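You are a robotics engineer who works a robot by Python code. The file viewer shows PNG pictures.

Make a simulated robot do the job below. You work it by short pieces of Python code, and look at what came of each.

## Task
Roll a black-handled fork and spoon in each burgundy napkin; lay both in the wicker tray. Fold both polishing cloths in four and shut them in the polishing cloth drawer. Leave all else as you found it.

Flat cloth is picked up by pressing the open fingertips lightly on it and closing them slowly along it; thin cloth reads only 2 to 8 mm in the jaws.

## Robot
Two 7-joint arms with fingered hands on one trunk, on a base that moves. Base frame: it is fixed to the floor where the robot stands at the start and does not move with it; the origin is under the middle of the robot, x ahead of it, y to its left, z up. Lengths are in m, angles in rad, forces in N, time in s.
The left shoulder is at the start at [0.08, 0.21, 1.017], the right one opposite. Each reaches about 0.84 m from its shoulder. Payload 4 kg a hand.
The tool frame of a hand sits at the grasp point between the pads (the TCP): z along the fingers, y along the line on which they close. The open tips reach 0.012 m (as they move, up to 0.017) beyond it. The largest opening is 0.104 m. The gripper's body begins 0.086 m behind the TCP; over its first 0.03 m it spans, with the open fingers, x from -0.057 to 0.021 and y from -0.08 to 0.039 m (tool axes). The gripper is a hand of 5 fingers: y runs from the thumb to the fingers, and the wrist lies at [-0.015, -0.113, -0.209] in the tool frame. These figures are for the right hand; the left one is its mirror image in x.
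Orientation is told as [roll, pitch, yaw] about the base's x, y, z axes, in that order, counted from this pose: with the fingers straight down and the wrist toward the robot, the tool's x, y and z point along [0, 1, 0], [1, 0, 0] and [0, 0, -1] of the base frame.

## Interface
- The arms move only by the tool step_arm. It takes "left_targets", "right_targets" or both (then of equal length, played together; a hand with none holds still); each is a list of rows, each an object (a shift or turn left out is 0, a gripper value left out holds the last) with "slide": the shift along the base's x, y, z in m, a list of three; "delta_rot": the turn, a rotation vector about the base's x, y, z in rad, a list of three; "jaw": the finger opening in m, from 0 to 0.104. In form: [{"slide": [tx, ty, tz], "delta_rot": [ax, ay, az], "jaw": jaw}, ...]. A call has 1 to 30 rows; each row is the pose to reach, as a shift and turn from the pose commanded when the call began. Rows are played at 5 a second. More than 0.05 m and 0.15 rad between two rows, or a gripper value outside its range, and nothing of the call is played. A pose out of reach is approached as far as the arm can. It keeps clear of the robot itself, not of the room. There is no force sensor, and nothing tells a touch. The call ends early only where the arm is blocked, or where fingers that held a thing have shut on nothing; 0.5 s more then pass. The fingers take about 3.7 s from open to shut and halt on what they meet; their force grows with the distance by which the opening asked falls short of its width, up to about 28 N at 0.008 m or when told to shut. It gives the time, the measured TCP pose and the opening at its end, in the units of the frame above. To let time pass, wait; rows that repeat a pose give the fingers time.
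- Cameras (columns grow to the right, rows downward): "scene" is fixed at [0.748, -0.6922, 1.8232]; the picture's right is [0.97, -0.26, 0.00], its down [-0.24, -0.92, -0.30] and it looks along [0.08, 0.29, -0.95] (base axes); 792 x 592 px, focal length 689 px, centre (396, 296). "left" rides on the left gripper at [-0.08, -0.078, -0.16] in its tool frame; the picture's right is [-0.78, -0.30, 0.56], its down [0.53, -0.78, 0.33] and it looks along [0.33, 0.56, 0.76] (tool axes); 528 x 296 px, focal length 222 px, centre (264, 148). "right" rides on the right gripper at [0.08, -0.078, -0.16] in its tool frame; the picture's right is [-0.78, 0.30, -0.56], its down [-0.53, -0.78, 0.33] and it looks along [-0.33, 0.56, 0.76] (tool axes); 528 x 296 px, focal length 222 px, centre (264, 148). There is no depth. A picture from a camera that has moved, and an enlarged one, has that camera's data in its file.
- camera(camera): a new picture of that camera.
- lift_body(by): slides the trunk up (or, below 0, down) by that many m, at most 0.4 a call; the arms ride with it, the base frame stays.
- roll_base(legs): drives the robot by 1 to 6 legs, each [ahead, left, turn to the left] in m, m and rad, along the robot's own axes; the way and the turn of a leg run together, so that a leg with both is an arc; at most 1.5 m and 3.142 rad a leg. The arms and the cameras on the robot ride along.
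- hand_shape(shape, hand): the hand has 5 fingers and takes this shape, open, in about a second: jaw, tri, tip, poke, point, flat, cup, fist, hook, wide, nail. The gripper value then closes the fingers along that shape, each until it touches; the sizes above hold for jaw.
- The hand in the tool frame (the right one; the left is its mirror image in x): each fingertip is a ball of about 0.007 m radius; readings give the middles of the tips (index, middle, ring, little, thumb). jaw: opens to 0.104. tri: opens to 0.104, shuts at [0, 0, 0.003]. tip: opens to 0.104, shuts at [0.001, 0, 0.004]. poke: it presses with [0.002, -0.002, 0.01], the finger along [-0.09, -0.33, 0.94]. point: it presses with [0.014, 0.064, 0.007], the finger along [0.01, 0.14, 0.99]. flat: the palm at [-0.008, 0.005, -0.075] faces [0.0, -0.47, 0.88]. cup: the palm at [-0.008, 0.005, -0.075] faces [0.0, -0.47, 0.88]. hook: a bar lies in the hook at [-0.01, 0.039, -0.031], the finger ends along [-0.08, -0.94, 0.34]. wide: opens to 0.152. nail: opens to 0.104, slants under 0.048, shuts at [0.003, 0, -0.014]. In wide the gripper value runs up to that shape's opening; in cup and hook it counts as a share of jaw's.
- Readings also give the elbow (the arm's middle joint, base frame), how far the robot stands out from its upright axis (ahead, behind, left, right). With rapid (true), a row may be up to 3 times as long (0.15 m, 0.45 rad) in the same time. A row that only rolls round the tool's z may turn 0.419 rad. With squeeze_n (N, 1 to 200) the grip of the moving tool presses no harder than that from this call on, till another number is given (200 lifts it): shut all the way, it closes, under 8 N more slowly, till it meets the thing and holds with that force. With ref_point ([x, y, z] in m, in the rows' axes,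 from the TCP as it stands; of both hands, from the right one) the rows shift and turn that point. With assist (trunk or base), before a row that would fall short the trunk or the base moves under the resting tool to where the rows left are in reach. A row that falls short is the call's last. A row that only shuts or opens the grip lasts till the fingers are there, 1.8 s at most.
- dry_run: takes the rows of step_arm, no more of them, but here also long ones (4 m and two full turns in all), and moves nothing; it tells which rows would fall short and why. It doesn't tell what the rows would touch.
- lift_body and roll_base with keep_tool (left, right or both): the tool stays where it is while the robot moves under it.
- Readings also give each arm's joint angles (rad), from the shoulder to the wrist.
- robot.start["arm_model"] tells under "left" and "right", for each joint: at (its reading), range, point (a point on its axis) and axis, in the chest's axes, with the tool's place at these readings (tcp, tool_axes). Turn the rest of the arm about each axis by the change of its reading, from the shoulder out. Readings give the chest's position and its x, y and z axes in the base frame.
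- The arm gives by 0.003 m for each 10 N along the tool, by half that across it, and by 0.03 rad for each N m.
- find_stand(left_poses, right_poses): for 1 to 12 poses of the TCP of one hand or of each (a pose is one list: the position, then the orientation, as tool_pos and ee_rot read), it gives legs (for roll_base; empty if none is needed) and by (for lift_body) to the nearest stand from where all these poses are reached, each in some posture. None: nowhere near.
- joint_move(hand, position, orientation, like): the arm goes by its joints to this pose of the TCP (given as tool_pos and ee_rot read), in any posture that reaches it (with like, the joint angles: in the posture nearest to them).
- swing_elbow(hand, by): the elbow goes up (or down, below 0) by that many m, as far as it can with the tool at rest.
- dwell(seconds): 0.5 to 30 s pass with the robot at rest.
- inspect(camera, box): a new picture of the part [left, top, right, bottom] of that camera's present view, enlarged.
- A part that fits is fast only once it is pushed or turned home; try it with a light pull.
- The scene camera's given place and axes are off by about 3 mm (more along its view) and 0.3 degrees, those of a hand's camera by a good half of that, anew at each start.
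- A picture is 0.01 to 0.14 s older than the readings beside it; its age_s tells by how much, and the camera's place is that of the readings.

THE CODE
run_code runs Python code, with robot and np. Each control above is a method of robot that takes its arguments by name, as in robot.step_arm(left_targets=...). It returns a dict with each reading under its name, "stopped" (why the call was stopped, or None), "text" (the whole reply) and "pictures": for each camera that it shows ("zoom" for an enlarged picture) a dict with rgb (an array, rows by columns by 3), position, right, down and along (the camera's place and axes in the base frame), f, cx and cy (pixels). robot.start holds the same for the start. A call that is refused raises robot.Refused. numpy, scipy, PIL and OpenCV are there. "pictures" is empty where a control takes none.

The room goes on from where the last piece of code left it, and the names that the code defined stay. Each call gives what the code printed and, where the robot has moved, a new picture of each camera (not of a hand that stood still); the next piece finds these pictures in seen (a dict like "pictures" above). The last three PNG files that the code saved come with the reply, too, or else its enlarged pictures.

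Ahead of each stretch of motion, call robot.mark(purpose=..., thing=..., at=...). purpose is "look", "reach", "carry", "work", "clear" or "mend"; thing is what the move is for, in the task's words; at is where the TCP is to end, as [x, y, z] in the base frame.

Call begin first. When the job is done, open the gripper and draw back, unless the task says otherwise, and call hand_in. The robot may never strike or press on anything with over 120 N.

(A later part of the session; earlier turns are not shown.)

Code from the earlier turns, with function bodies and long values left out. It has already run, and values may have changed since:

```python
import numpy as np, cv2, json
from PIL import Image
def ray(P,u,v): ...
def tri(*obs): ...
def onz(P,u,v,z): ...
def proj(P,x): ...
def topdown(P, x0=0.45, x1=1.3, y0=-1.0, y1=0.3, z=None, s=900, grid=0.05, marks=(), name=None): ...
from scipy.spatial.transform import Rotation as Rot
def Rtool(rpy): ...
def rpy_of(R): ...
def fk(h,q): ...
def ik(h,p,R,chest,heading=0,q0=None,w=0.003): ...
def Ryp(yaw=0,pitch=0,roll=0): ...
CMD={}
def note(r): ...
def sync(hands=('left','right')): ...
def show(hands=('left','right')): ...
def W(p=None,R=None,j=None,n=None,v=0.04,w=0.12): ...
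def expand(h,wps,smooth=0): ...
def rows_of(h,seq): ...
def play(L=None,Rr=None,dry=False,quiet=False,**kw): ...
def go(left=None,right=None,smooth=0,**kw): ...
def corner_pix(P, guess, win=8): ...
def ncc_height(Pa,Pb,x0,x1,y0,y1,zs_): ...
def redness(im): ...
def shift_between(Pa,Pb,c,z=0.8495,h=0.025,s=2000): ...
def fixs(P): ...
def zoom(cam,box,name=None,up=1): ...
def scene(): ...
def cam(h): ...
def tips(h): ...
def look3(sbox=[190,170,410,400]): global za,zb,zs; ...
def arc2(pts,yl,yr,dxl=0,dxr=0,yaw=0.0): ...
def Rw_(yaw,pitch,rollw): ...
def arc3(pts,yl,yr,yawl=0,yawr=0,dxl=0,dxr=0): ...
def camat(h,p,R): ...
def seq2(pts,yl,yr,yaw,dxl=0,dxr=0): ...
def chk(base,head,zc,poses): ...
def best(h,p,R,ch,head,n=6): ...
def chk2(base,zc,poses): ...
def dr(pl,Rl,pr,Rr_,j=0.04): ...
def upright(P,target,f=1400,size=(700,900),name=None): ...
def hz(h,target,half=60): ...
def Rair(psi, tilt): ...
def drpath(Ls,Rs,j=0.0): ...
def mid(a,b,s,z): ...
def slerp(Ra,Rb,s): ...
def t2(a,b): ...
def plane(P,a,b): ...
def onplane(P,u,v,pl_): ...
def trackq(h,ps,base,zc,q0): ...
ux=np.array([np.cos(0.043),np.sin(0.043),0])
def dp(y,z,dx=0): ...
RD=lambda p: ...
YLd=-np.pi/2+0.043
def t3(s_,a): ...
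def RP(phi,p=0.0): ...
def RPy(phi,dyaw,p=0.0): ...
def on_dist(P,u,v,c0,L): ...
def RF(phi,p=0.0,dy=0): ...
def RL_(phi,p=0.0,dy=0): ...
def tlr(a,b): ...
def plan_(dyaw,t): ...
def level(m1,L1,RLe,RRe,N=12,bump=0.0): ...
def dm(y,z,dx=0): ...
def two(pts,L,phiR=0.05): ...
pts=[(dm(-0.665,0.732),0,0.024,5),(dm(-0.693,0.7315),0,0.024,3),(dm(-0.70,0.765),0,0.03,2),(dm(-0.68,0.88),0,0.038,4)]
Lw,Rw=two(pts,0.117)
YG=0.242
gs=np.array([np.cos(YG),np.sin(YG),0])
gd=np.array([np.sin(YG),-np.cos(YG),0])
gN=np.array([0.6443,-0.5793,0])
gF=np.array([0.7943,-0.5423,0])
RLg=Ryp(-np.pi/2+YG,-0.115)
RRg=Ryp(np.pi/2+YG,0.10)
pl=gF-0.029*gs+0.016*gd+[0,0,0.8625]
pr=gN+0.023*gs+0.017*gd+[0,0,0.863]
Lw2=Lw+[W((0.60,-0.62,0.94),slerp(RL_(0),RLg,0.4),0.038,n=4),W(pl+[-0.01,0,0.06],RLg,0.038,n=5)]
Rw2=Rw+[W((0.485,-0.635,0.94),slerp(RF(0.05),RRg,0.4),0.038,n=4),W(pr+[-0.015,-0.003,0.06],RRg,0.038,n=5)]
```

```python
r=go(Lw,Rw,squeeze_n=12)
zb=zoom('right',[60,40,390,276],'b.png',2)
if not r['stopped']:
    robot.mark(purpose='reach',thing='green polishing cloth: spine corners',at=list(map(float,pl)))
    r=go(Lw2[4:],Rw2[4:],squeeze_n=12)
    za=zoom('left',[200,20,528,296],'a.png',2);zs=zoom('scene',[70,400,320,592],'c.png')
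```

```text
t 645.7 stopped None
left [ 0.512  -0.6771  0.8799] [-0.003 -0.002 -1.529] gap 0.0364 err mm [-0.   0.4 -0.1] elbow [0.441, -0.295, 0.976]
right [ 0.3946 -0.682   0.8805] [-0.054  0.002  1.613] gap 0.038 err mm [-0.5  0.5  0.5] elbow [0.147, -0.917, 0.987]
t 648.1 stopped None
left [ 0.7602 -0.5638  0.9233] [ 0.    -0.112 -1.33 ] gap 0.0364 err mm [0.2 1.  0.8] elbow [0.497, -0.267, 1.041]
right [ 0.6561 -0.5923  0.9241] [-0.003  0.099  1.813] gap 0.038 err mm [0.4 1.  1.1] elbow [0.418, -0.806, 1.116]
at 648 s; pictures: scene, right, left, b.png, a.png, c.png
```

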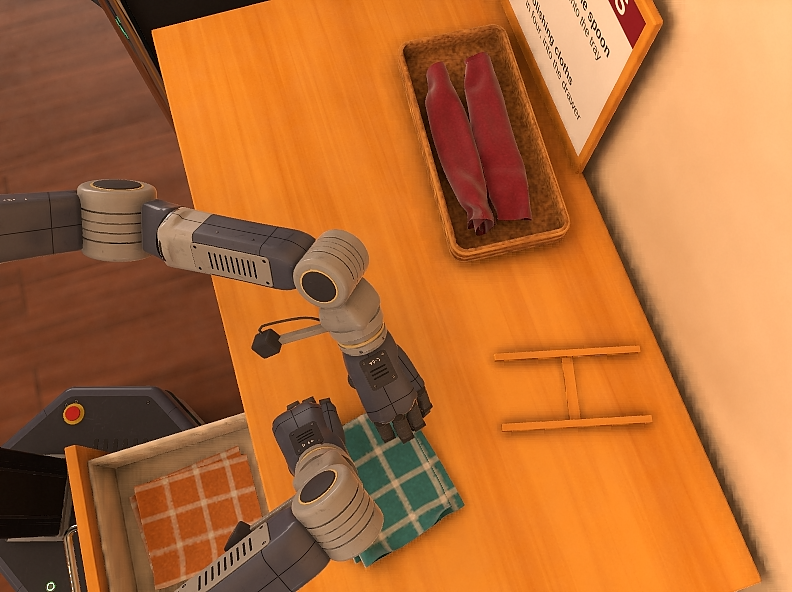

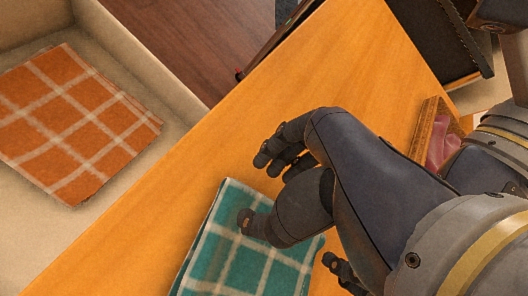

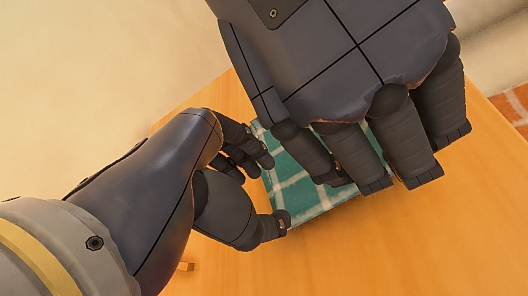

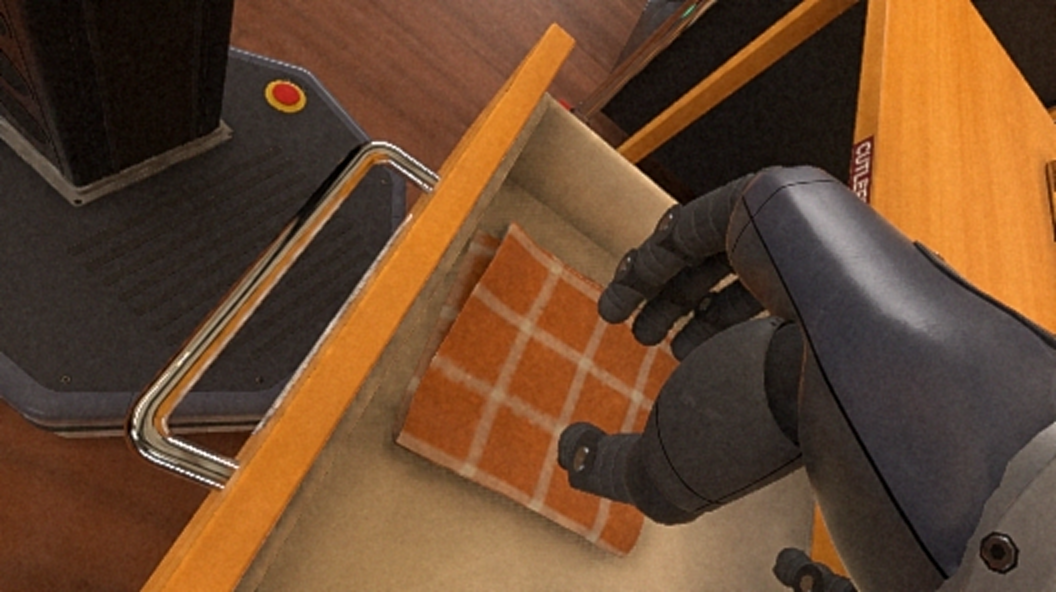

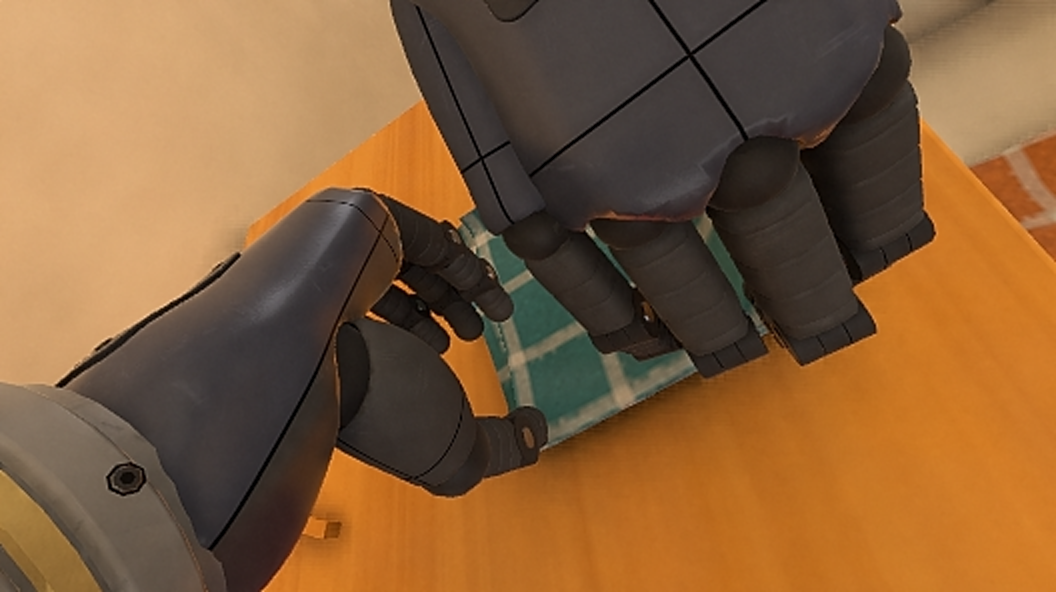

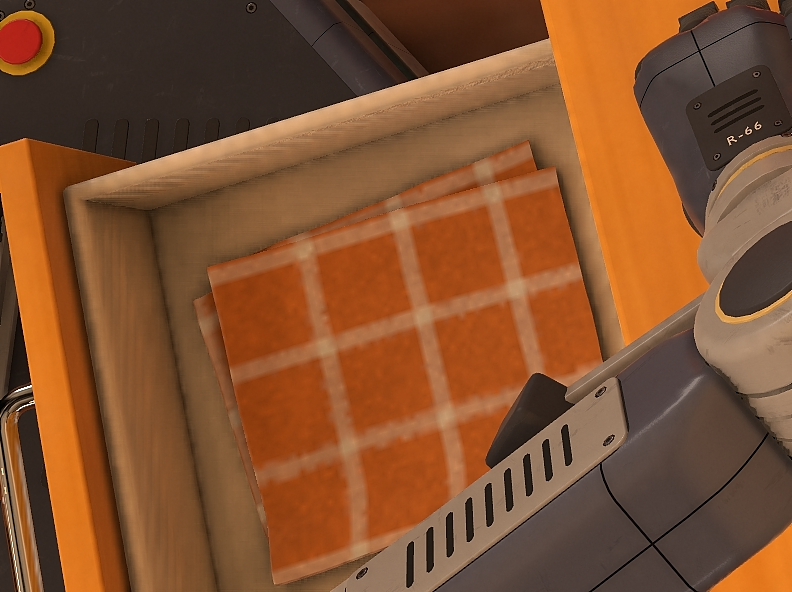

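```python
PR=cam('right');print('near corner',onz(PR,227.5,177.5,0.862).round(4),'spine pt',onz(PR,272,200,0.860).round(4),'left cam spine',onz(za,545/2,447/2,0.857).round(4),onz(za,695/2,373/2,0.857).round(4))
print('orange corners',[onz(PR,u,v,0.71).round(3) for u,v in((65,43),(163,121),(73,208))])
pl=gF-0.028*gs+0.015*gd+[0,0,0.8625];pr=gN+0.023*gs+0.016*gd+[0,0,0.863]
r=go([W(pl+[0,0,0.03],RLg,0.038,n=2),W(pl+[0,0,0.009],RLg,0.038,n=2),W(pl,RLg,0.038,n=2)],[W(pr+[0,0,0.03],RRg,0.038,n=2),W(pr+[0,0,0.009],RRg,0.038,n=2),W(pr,RRg,0.038,n=2)],squeeze_n=12)
print(tips('left'));print(tips('right'))
za=zoom('left',[230,60,450,260],'a.png',2);zb=zoom('right',[120,100,340,280],'b.png',2)
```

```text
near corner [ 0.6419 -0.5792  0.862 ] spine pt [ 0.7031 -0.559   0.86  ] left cam spine [ 0.7796 -0.5451  0.857 ] [ 0.7012 -0.5633  0.857 ]
orange corners [array([ 0.356, -0.546,  0.71 ]), array([ 0.527, -0.527,  0.71 ]), array([ 0.545, -0.695,  0.71 ])]
t 649.7 stopped None
left [ 0.771  -0.562   0.8653] [ 0.002 -0.113 -1.33 ] gap 0.0367 err mm [0.3 1.6 2.8] elbow [0.49, -0.279, 1.029]
right [ 0.671  -0.5872  0.8652] [-0.005  0.096  1.812] gap 0.038 err mm [0.5 2.1 2.2] elbow [0.421, -0.776, 1.101]
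[[ 0.7712 -0.5893  0.8637]
 [ 0.7876 -0.5852  0.8644]
 [ 0.8039 -0.5819  0.8671]
 [ 0.8192 -0.5784  0.8804]
 [ 0.7661 -0.5366  0.8593]]
[[ 0.6593 -0.565   0.8577]
 [ 0.6756 -0.5597  0.8589]
 [ 0.6916 -0.5552  0.8623]
 [ 0.705  -0.5496  0.8742]
 [ 0.6772 -0.6132  0.8654]]
at 650 s; pictures: scene, right, left, a.png, b.png
```

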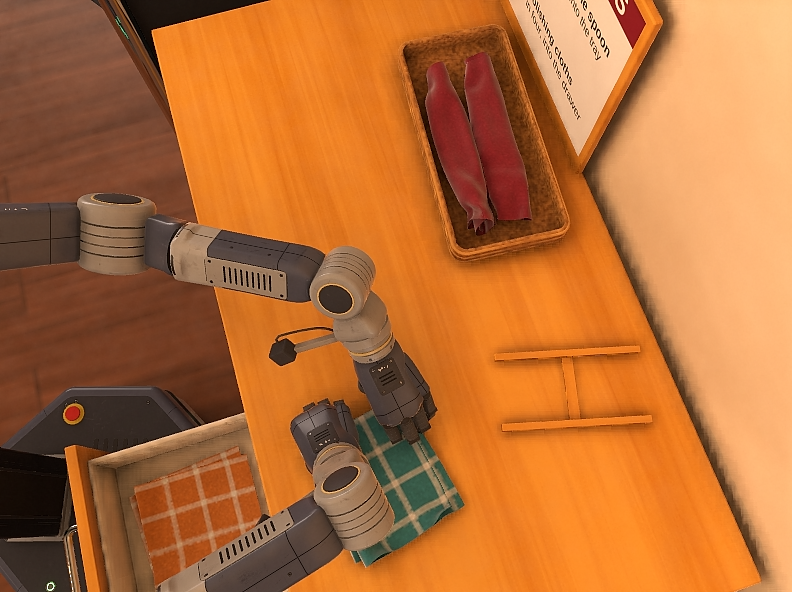

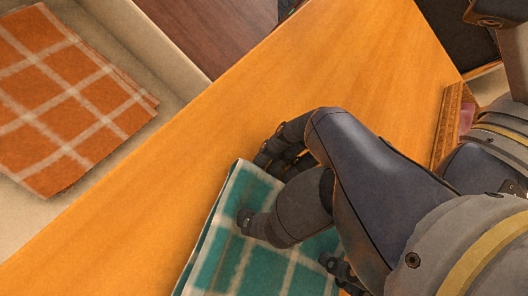

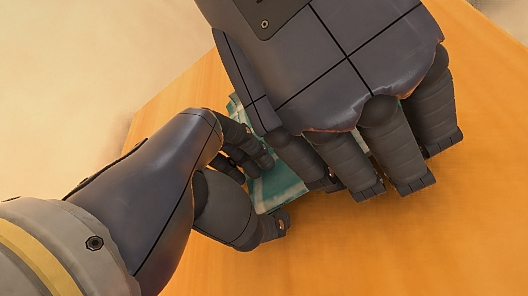

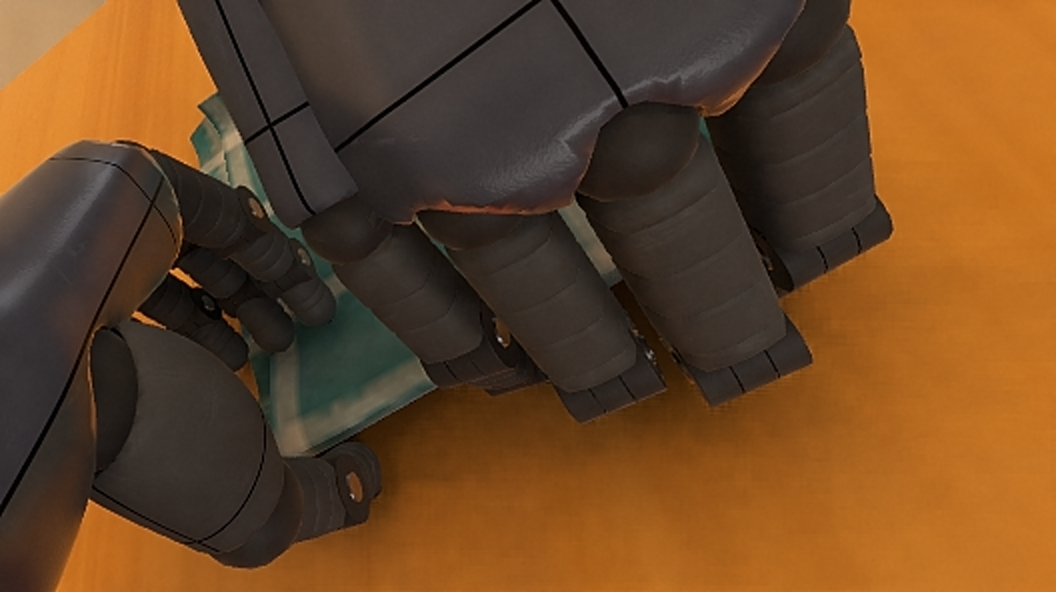

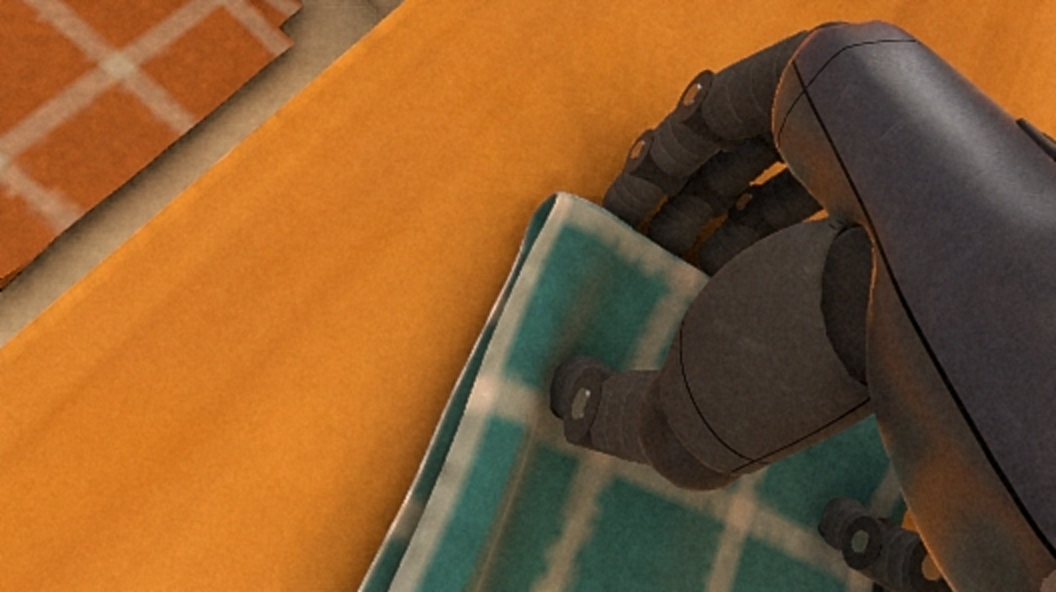

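```python
Lw=[W(pl+0.011*gd-0.002*gs+[0,0,-0.0005],Ryp(-np.pi/2+YG,-0.17),0.0,n=10),W(None,None,0.0,n=2)]
Rw=[W(pr+0.011*gd+[0,0,-0.0005],Ryp(np.pi/2+YG,0.15),0.0,n=10),W(None,None,0.0,n=2)]
r=go(Lw,Rw,squeeze_n=12)
za=zoom('left',[230,60,450,260],'a.png',2);zb=zoom('right',[120,100,340,280],'b.png',2)
```

```text
t 652.4 stopped None
left [ 0.7714 -0.5739  0.8631] [ 0.    -0.175 -1.33 ] gap 0.0139 err mm [-0.   0.8  1.1] elbow [0.485, -0.282, 1.022]
right [ 0.6733 -0.5985  0.8637] [-0.002  0.154  1.812] gap 0.014 err mm [0.2 1.5 1.2] elbow [0.422, -0.777, 1.104]
at 653 s; pictures: scene, right, left, a.png, b.png
```

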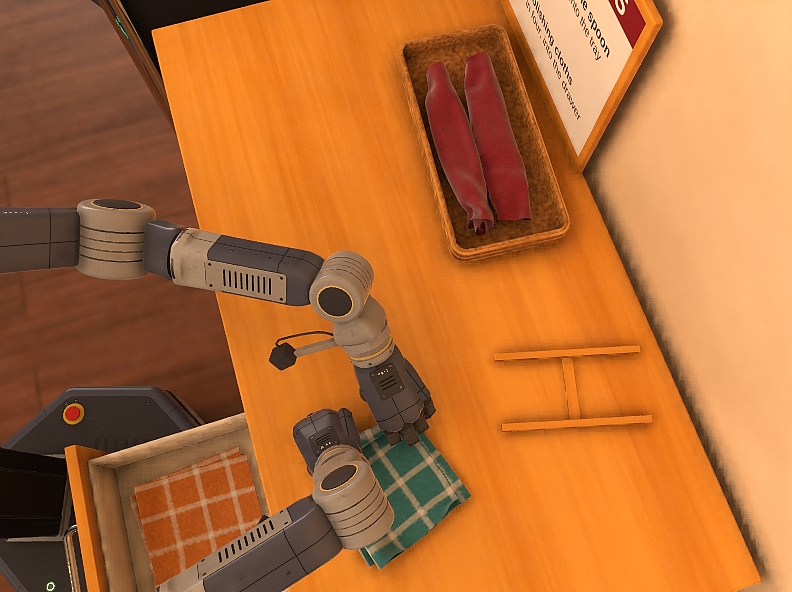

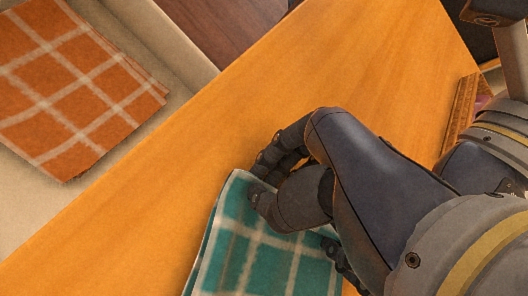

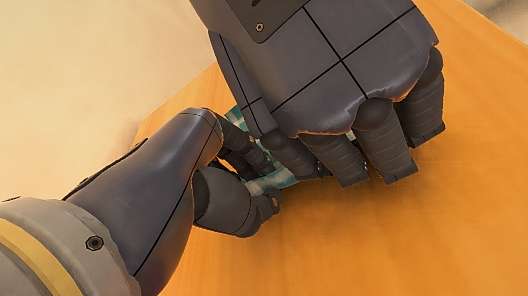

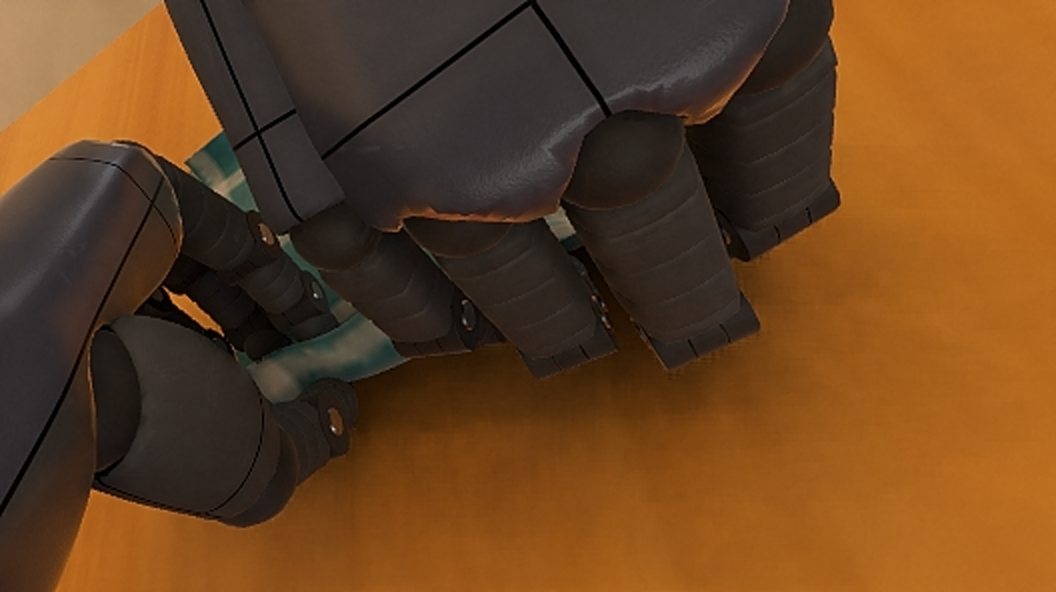

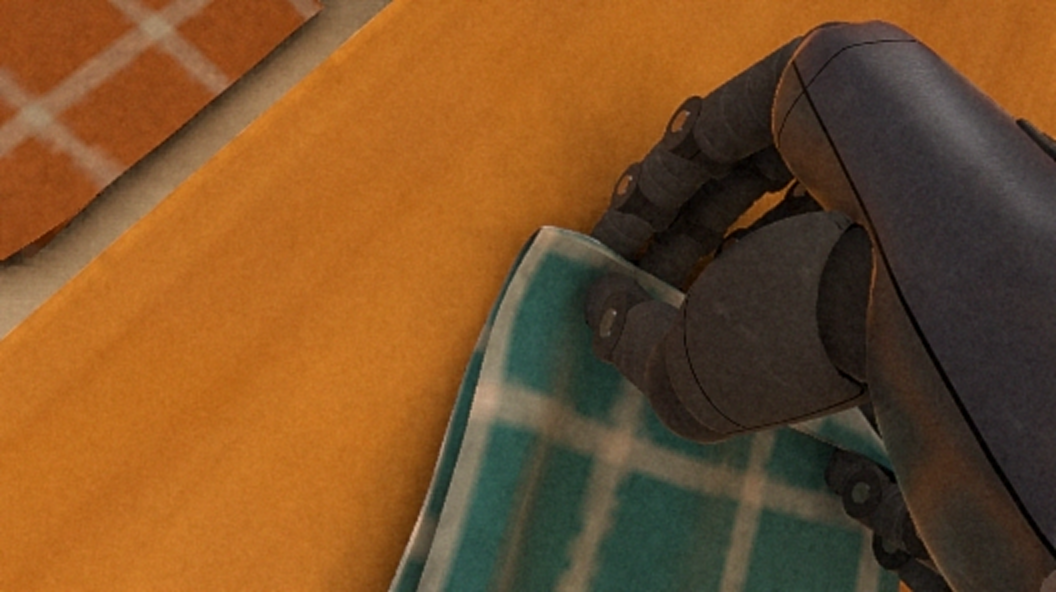

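```python
robot.mark(purpose='carry',thing='green polishing cloth: into the drawer',at=[0.41,-0.66,0.74])
pl1=CMD['left']['p'].copy();pr1=CMD['right']['p'].copy();RL1=CMD['left']['R'];RR1=CMD['right']['R']
path=[(0.002,0.010,2),(0.012,0.04,3)]
r=go([W(pl1+s*gd+[0,0,h],RL1,0.0,n=n) for s,h,n in path],[W(pr1+s*gd+[0,0,h],RR1,0.0,n=n) for s,h,n in path],squeeze_n=12)
za=zoom('left',[230,60,450,260],'a.png',2);zb=zoom('right',[120,100,340,280],'b.png',2)
```

```text
t 654.0 stopped None
left [ 0.7746 -0.5856  0.9021] [ 0.    -0.169 -1.33 ] gap 0.011 err mm [0.3 0.8 0.1] elbow [0.497, -0.286, 1.036]
right [ 0.6771 -0.611   0.9022] [-0.002  0.154  1.812] gap 0.014 err mm [ 1.1  0.7 -0.3] elbow [0.425, -0.791, 1.122]
at 654 s; pictures: scene, right, left, a.png, b.png
```

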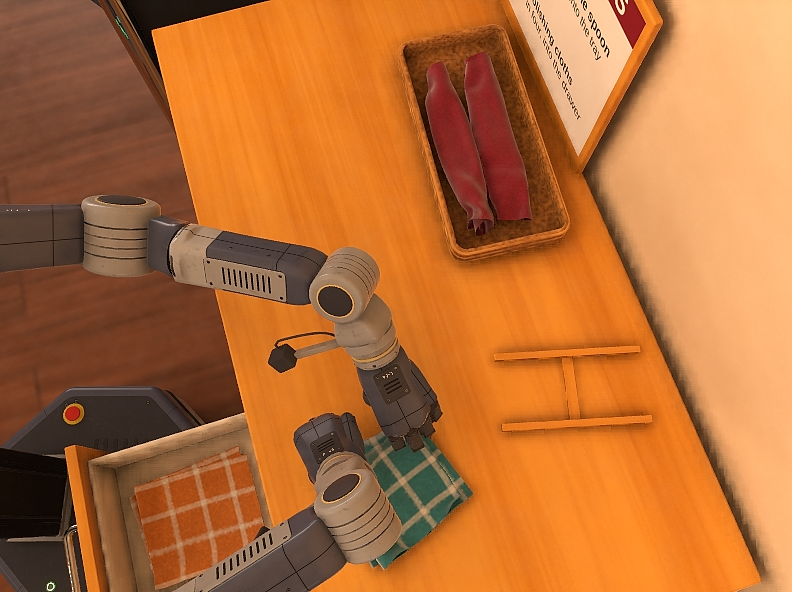

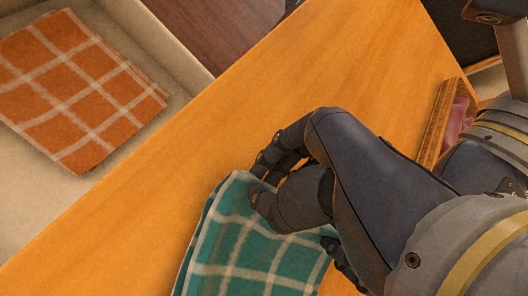

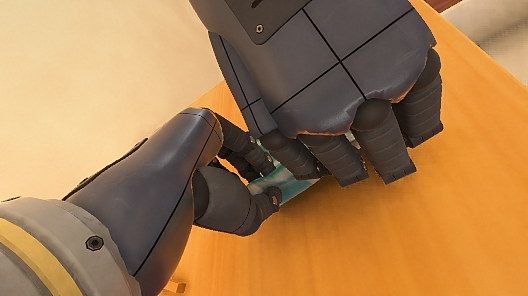

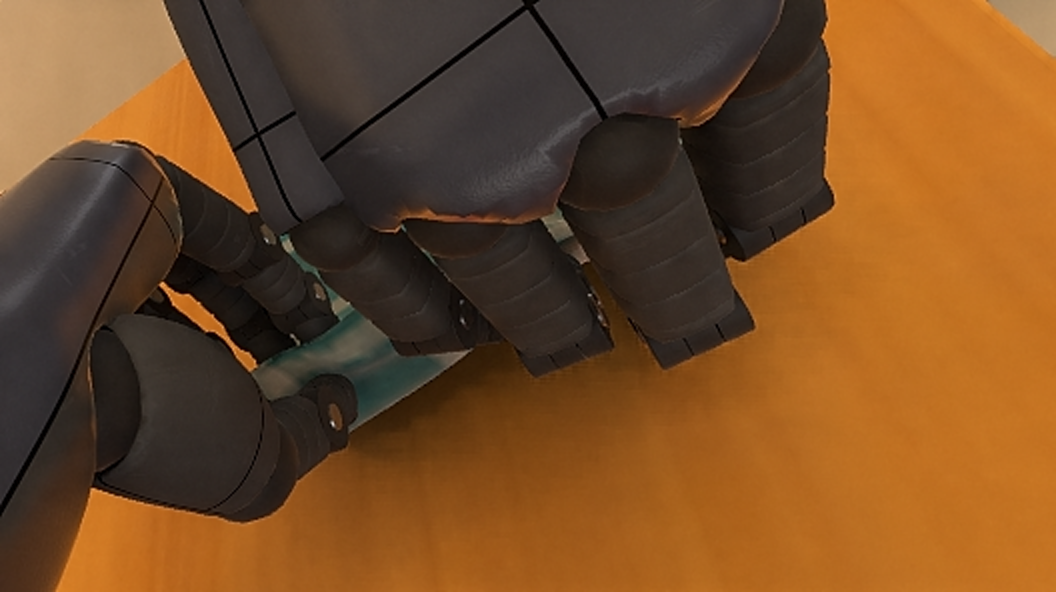

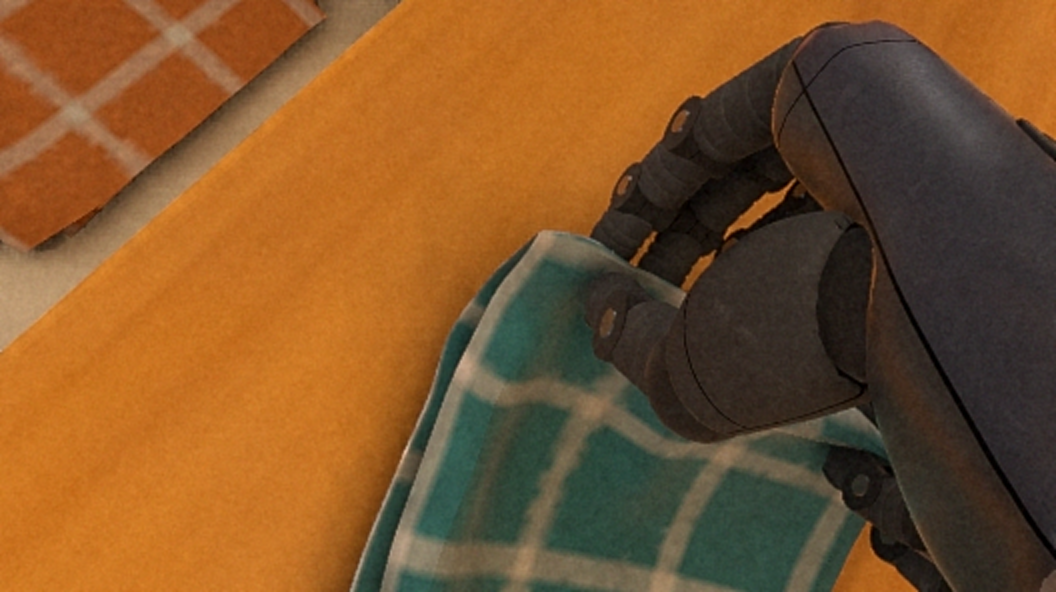

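```python
Lg=float(np.linalg.norm(CMD['left']['p']-CMD['right']['p']));print(Lg)
m0=(CMD['left']['p']+CMD['right']['p'])/2
def twoY(pts):
    Lw=[];Rw=[]
    for m,yaw,pit,j,n in pts:
        u=np.array([np.cos(yaw),np.sin(yaw),0])
        Lw.append(W(np.array(m)+u*Lg/2,Ryp(-np.pi/2+yaw,-pit),j,n=n));Rw.append(W(np.array(m)-u*Lg/2,Ryp(np.pi/2+yaw,pit*0.9),j,n=n))
    return Lw,Rw
ptsA=[(m0+0.035*gd+[0,0,0.055],YG,0.13,0.0,3),(m0+0.08*gd+[-0.01,0,0.115],YG,0.07,0.0,3),((0.69,-0.735,1.05),0.18,0.03,0.0,4),((0.55,-0.82,1.05),0.09,0.0,0.0,6),(dm(-0.865,1.01,0.008),0.043,0.0,0.0,4)]
ptsB=[(dm(-0.875,0.95,0.005),0.043,0.0,0.0,3),(dm(-0.872,0.905,0.005),0.043,0.0,0.0,2),(dm(-0.815,0.885,0.005),0.043,0.03,0.0,4),(dm(-0.75,0.838,0.005),0.043,0.08,0.0,4),(dm(-0.70,0.79,0.005),0.043,0.12,0.0,4),(dm(-0.66,0.748,0.005),0.043,0.15,0.0,4)]
LA,RA=twoY(ptsA);LB,RB=twoY(ptsB)
print(drpath([(w['p'],w['R']) for w in LA+LB],[(w['p'],w['R']) for w in RA+RB],0.0))
```

```text
0.10150186825512247
every row is in reach
left fingertips at the last pose, as now bent (base frame): [[0.503, -0.669, 0.747], [0.519, -0.669, 0.747], [0.537, -0.664, 0.749], [0.551, -0.664, 0.761], [0.508, -0.652, 0.746]]
right fingertips at the last pose, as now bent (base frame): [[0.401, -0.651, 0.744], [0.418, -0.65, 0.744], [0.435, -0.651, 0.746], [0.45, -0.647, 0.759], [0.407, -0.666, 0.749]]
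at 654 s; pictures: scene
```

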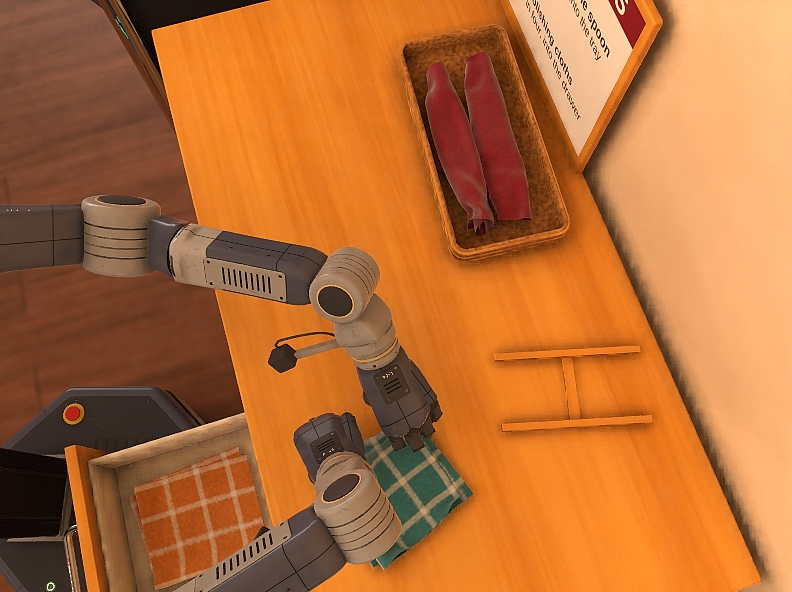

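```python
r=go(LA[:3],RA[:3],smooth=1,squeeze_n=12)
za=zoom('left',[200,100,528,296],'a.png',2);zb=zoom('right',[60,100,390,296],'b.png',2)
```

```text
t 656.7 stopped None
left [ 0.7409 -0.7257  1.0498] [ 0.    -0.033 -1.387] gap 0.0076 err mm [ 1.   0.2 -0.2] elbow [0.533, -0.398, 1.159]
right [ 0.6413 -0.7441  1.0496] [0.002 0.028 1.751] gap 0.0063 err mm [ 1.2 -0.  -0.4] elbow [0.39, -0.887, 1.167]
at 659 s; pictures: scene, right, left, a.png, b.png
```

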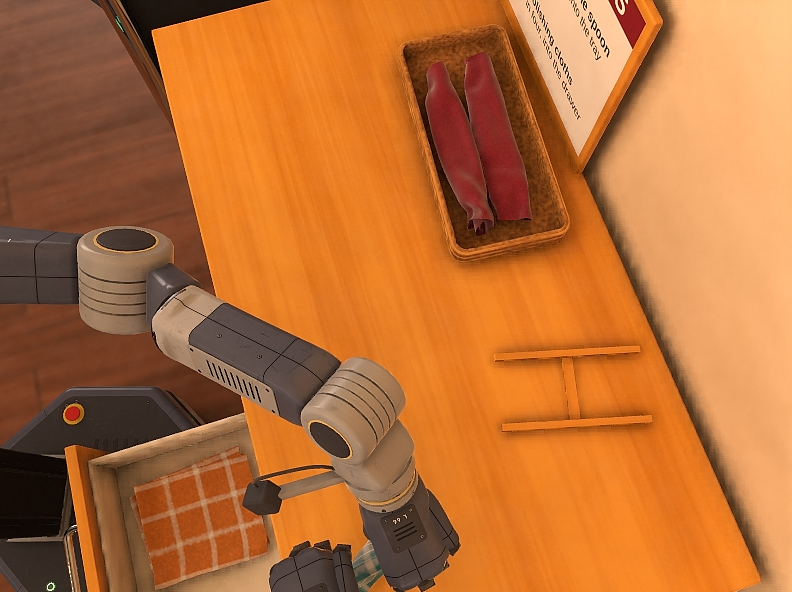

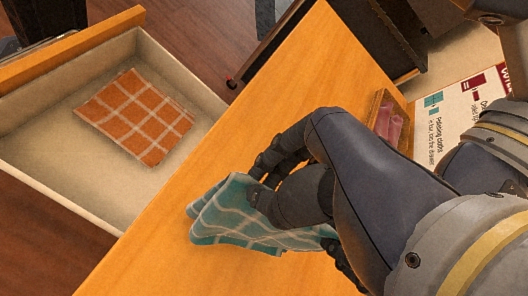

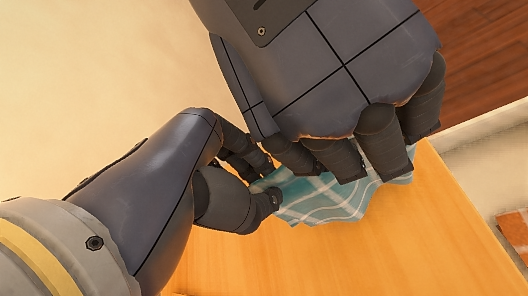

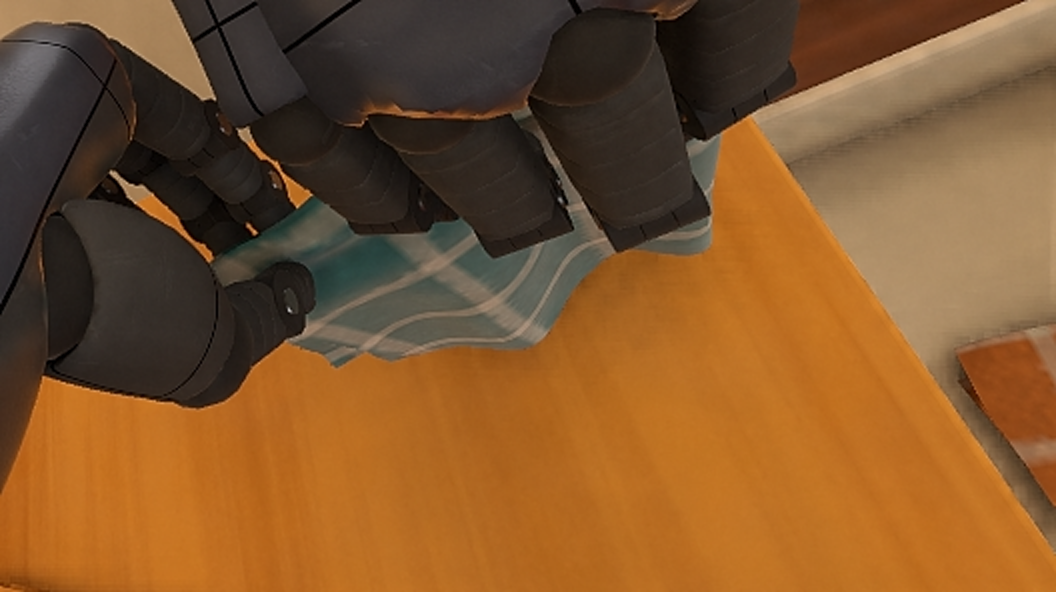

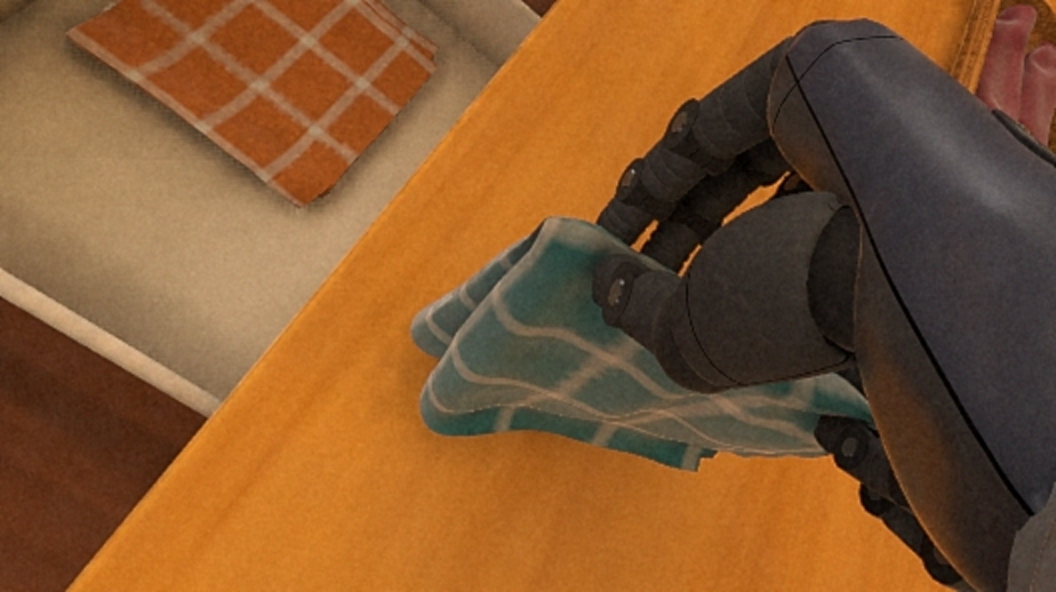

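```python
ptsB=[((0.56,-0.82,1.05),0.09,0.0,0.0,5),(dm(-0.875,1.01,0.008),0.043,0.0,0.0,5),(dm(-0.887,0.95,0.005),0.043,0.0,0.0,3),(dm(-0.883,0.908,0.005),0.043,0.0,0.0,2),(dm(-0.82,0.888,0.005),0.043,0.03,0.0,4),(dm(-0.755,0.842,0.005),0.043,0.08,0.0,4)]
LB,RB=twoY(ptsB)
txt=drpath([(w['p'],w['R']) for w in LB],[(w['p'],w['R']) for w in RB],0.0);print(txt.split('\n')[0])
if txt.startswith('every row'):
    r=go(LB,RB,smooth=1,squeeze_n=12)
    za=zoom('left',[200,60,528,296],'a.png',2);zb=zoom('right',[30,100,390,296],'b.png',2)
```

```text
every row is in reach
t 665.3 stopped None
left [ 0.513  -0.752   0.8416] [ 0.003 -0.077 -1.527] gap 0.0076 err mm [ 0.5  0.8 -0.4] elbow [0.455, -0.332, 0.989]
right [ 0.4112 -0.7575  0.8423] [0.002 0.075 1.614] gap 0.0043 err mm [ 0.1 -0.3  0.3] elbow [0.15, -0.965, 1.045]
at 666 s; pictures: scene, right, left, a.png, b.png
```

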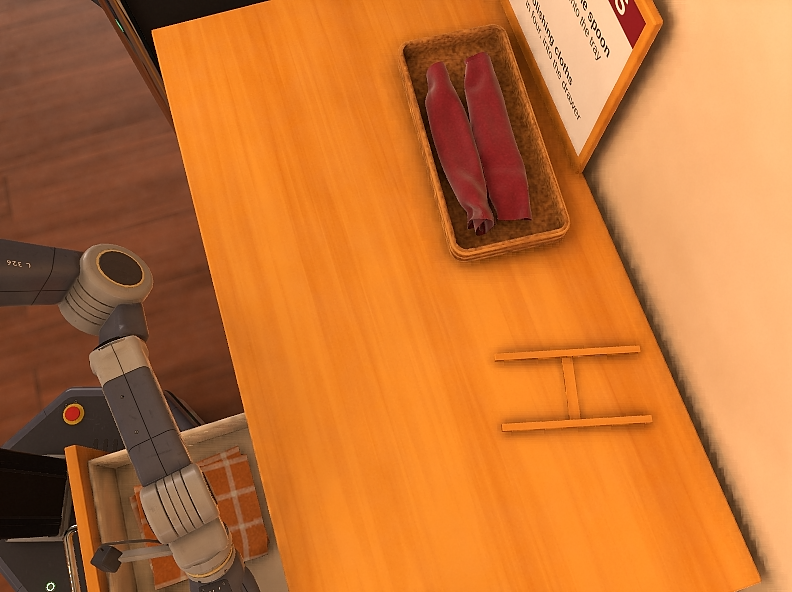

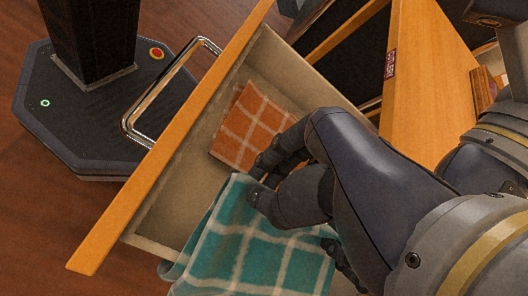

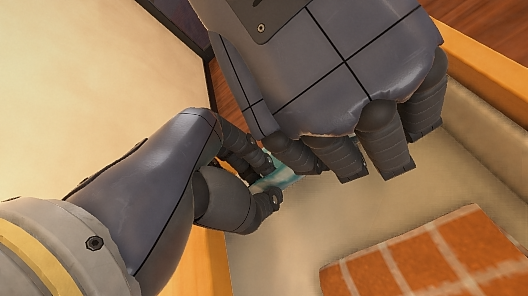

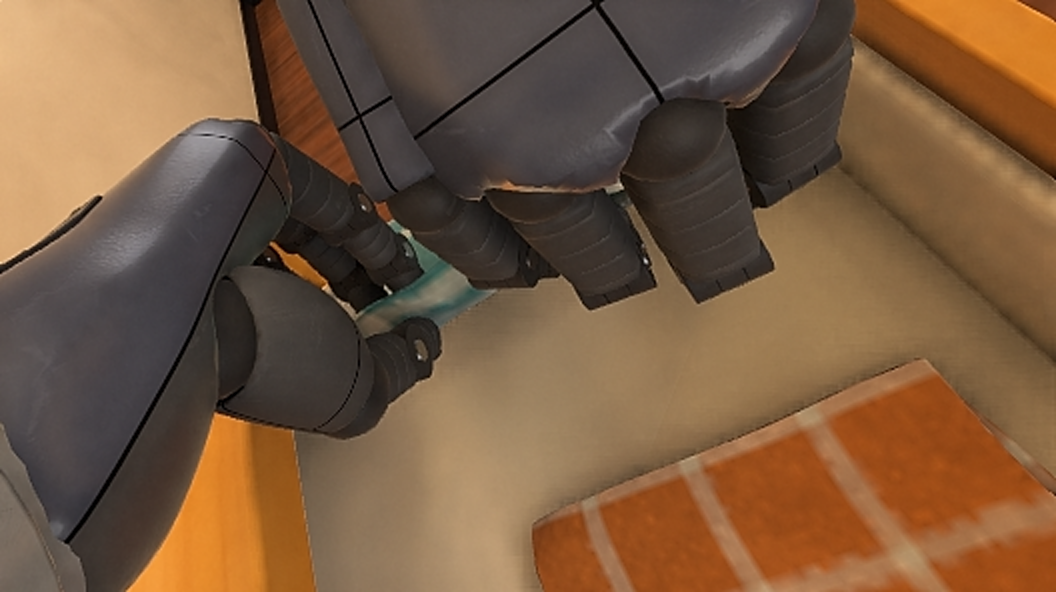

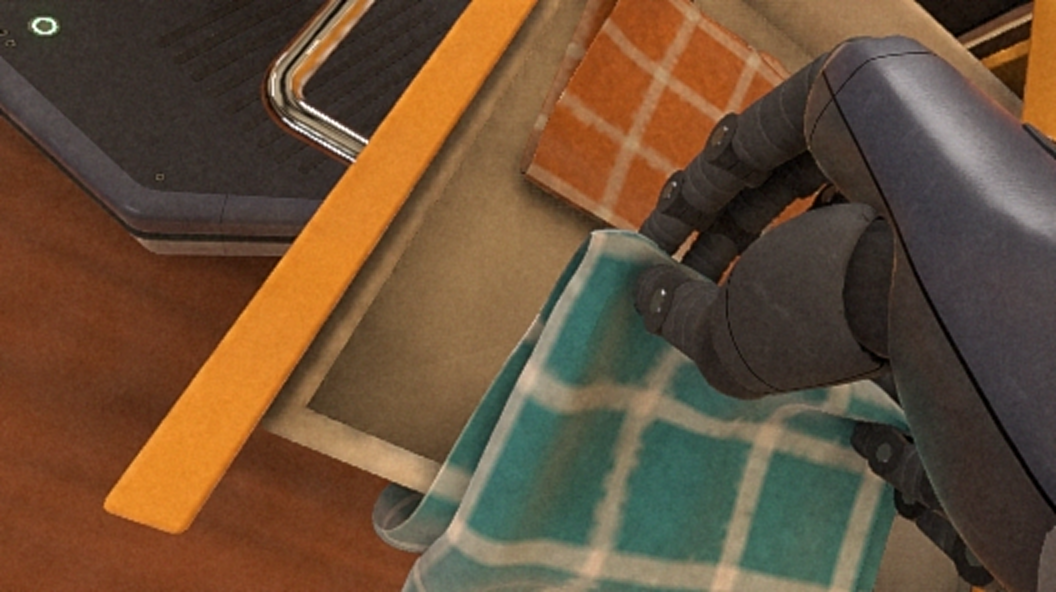

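```python
ptsC=[(dm(-0.70,0.803,0.005),0.043,0.12,0.0,4),(dm(-0.662,0.772,0.005),0.043,0.15,0.0,3),(dm(-0.645,0.745,0.005),0.043,0.17,0.0,4)]
LC,RC=twoY(ptsC)
r=go(LC,RC,smooth=1,squeeze_n=12)
za=zoom('left',[200,60,528,296],'a.png',2);zb=zoom('right',[30,100,390,296],'b.png',2)
```

```text
t 668.7 stopped None
left [ 0.508  -0.6419  0.7451] [ 0.002 -0.169 -1.525] gap 0.0076 err mm [0.2 0.9 0.1] elbow [0.337, -0.25, 0.925]
right [ 0.4067 -0.6461  0.745 ] [-0.002  0.154  1.613] gap 0.0043 err mm [0.3 1.1 0. ] elbow [0.195, -0.919, 0.995]
at 669 s; pictures: scene, right, left, a.png, b.png
```

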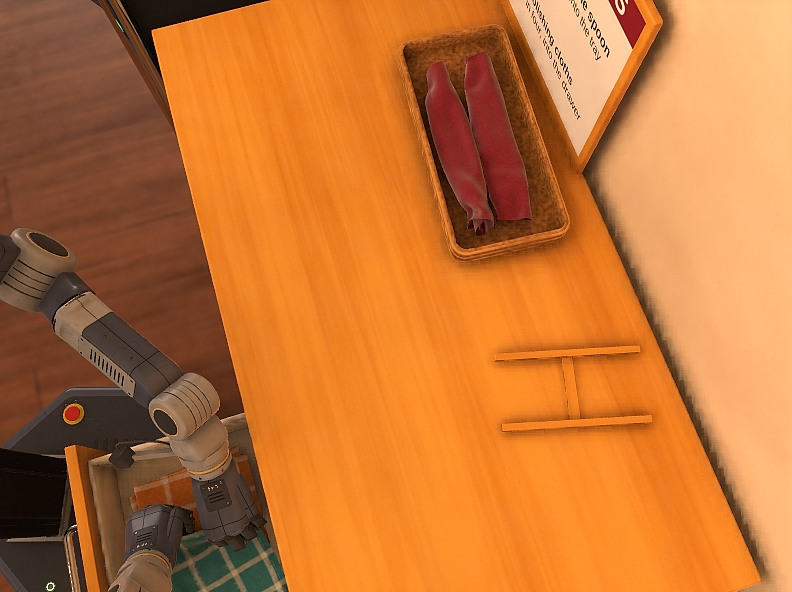

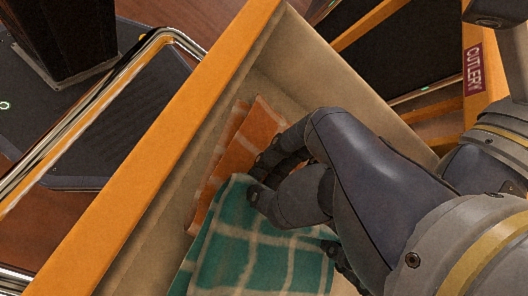

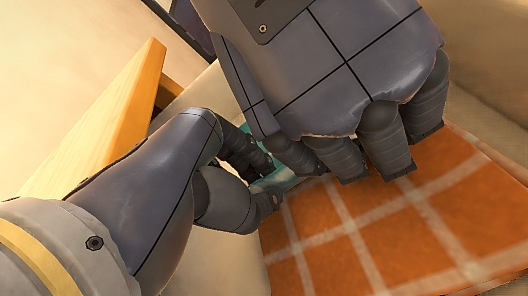

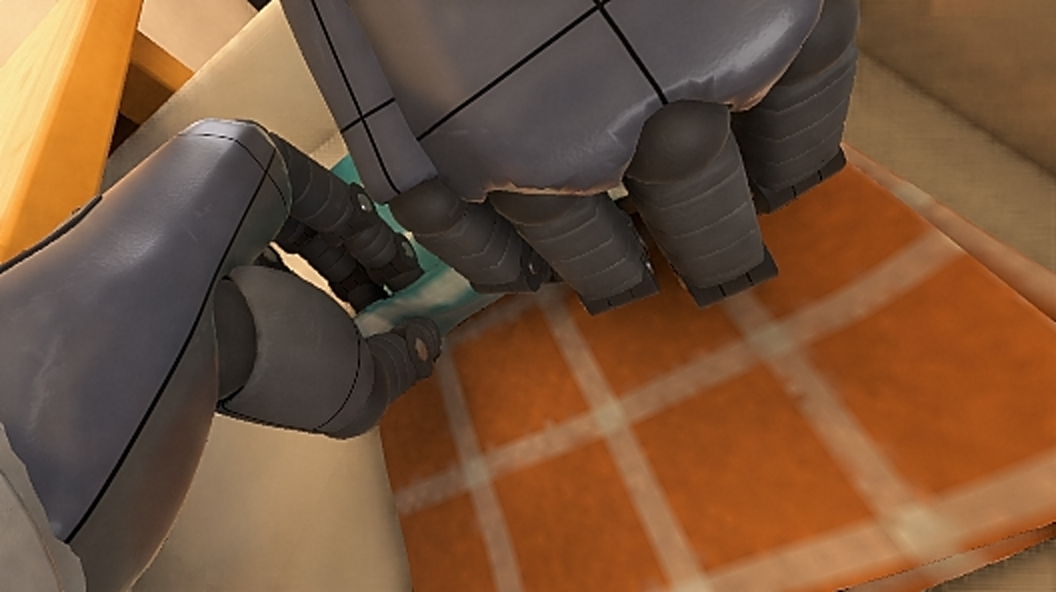

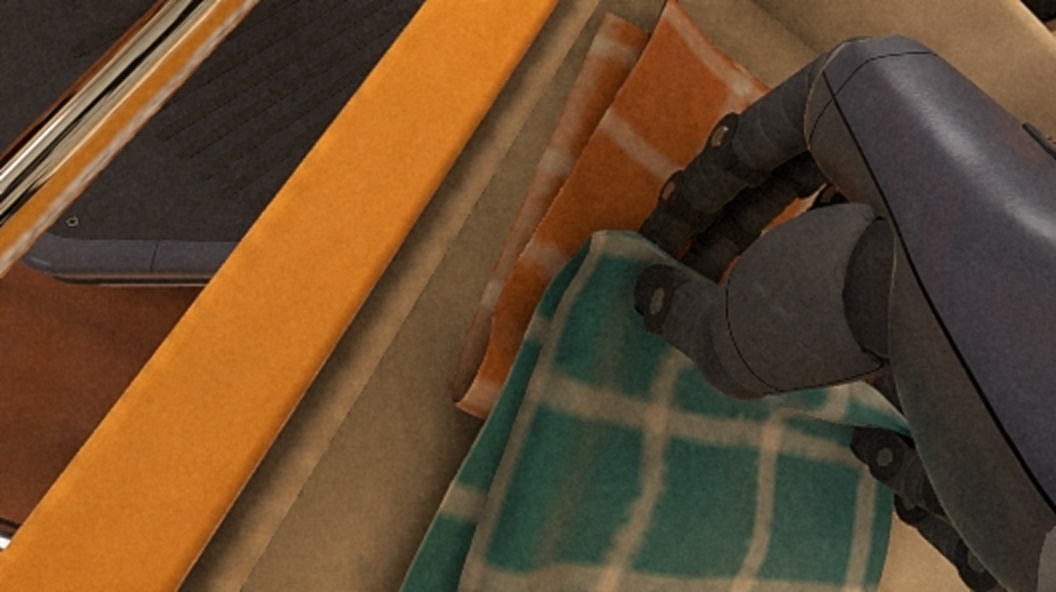

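```python
robot.mark(purpose='clear',thing='green polishing cloth',at=[0.36,-0.72,0.95])
ptsD=[(dm(-0.643,0.7445,0.005),0.043,0.17,0.026,5),(dm(-0.635,0.755,0.005),0.043,0.15,0.03,1),(dm(-0.632,0.80,0.005),0.043,0.1,0.034,2),(dm(-0.635,0.87,0.005),0.043,0.05,0.036,2)]
LD,RD_=twoY(ptsD)
LD+=[W((0.52,-0.58,0.96),Ryp(YLd,0),0.04,n=4)];RD_+=[W((0.37,-0.74,0.95),Ryp(1.25,0),0.036,n=4)]
txt=drpath([(w['p'],w['R']) for w in LD],[(w['p'],w['R']) for w in RD_],0.03);print(txt.split('\n')[0])
if txt.startswith('every row'):
    r=go(LD,RD_,squeeze_n=12)
    za=zoom('left',[240,40,500,260],'a.png',2);PR=cam('right');Image.fromarray(PR['rgb']).resize((1056,592),Image.BICUBIC).save('b.png')
    topdown(za,0.32,0.62,-0.86,-0.48,0.718,2600,name='td.png')
```

```text
every row is in reach
t 673.5 stopped None
left [ 0.5196 -0.5804  0.9595] [ 0.     0.002 -1.526] gap 0.0389 err mm [-0.4 -0.4 -0.5] elbow [0.449, -0.235, 0.994]
right [ 0.3702 -0.7393  0.9506] [-0.005  0.003  1.251] gap 0.036 err mm [0.2 0.7 0.6] elbow [0.092, -0.956, 1.042]
at 674 s; pictures: scene, right, left, a.png, b.png, td.png
```

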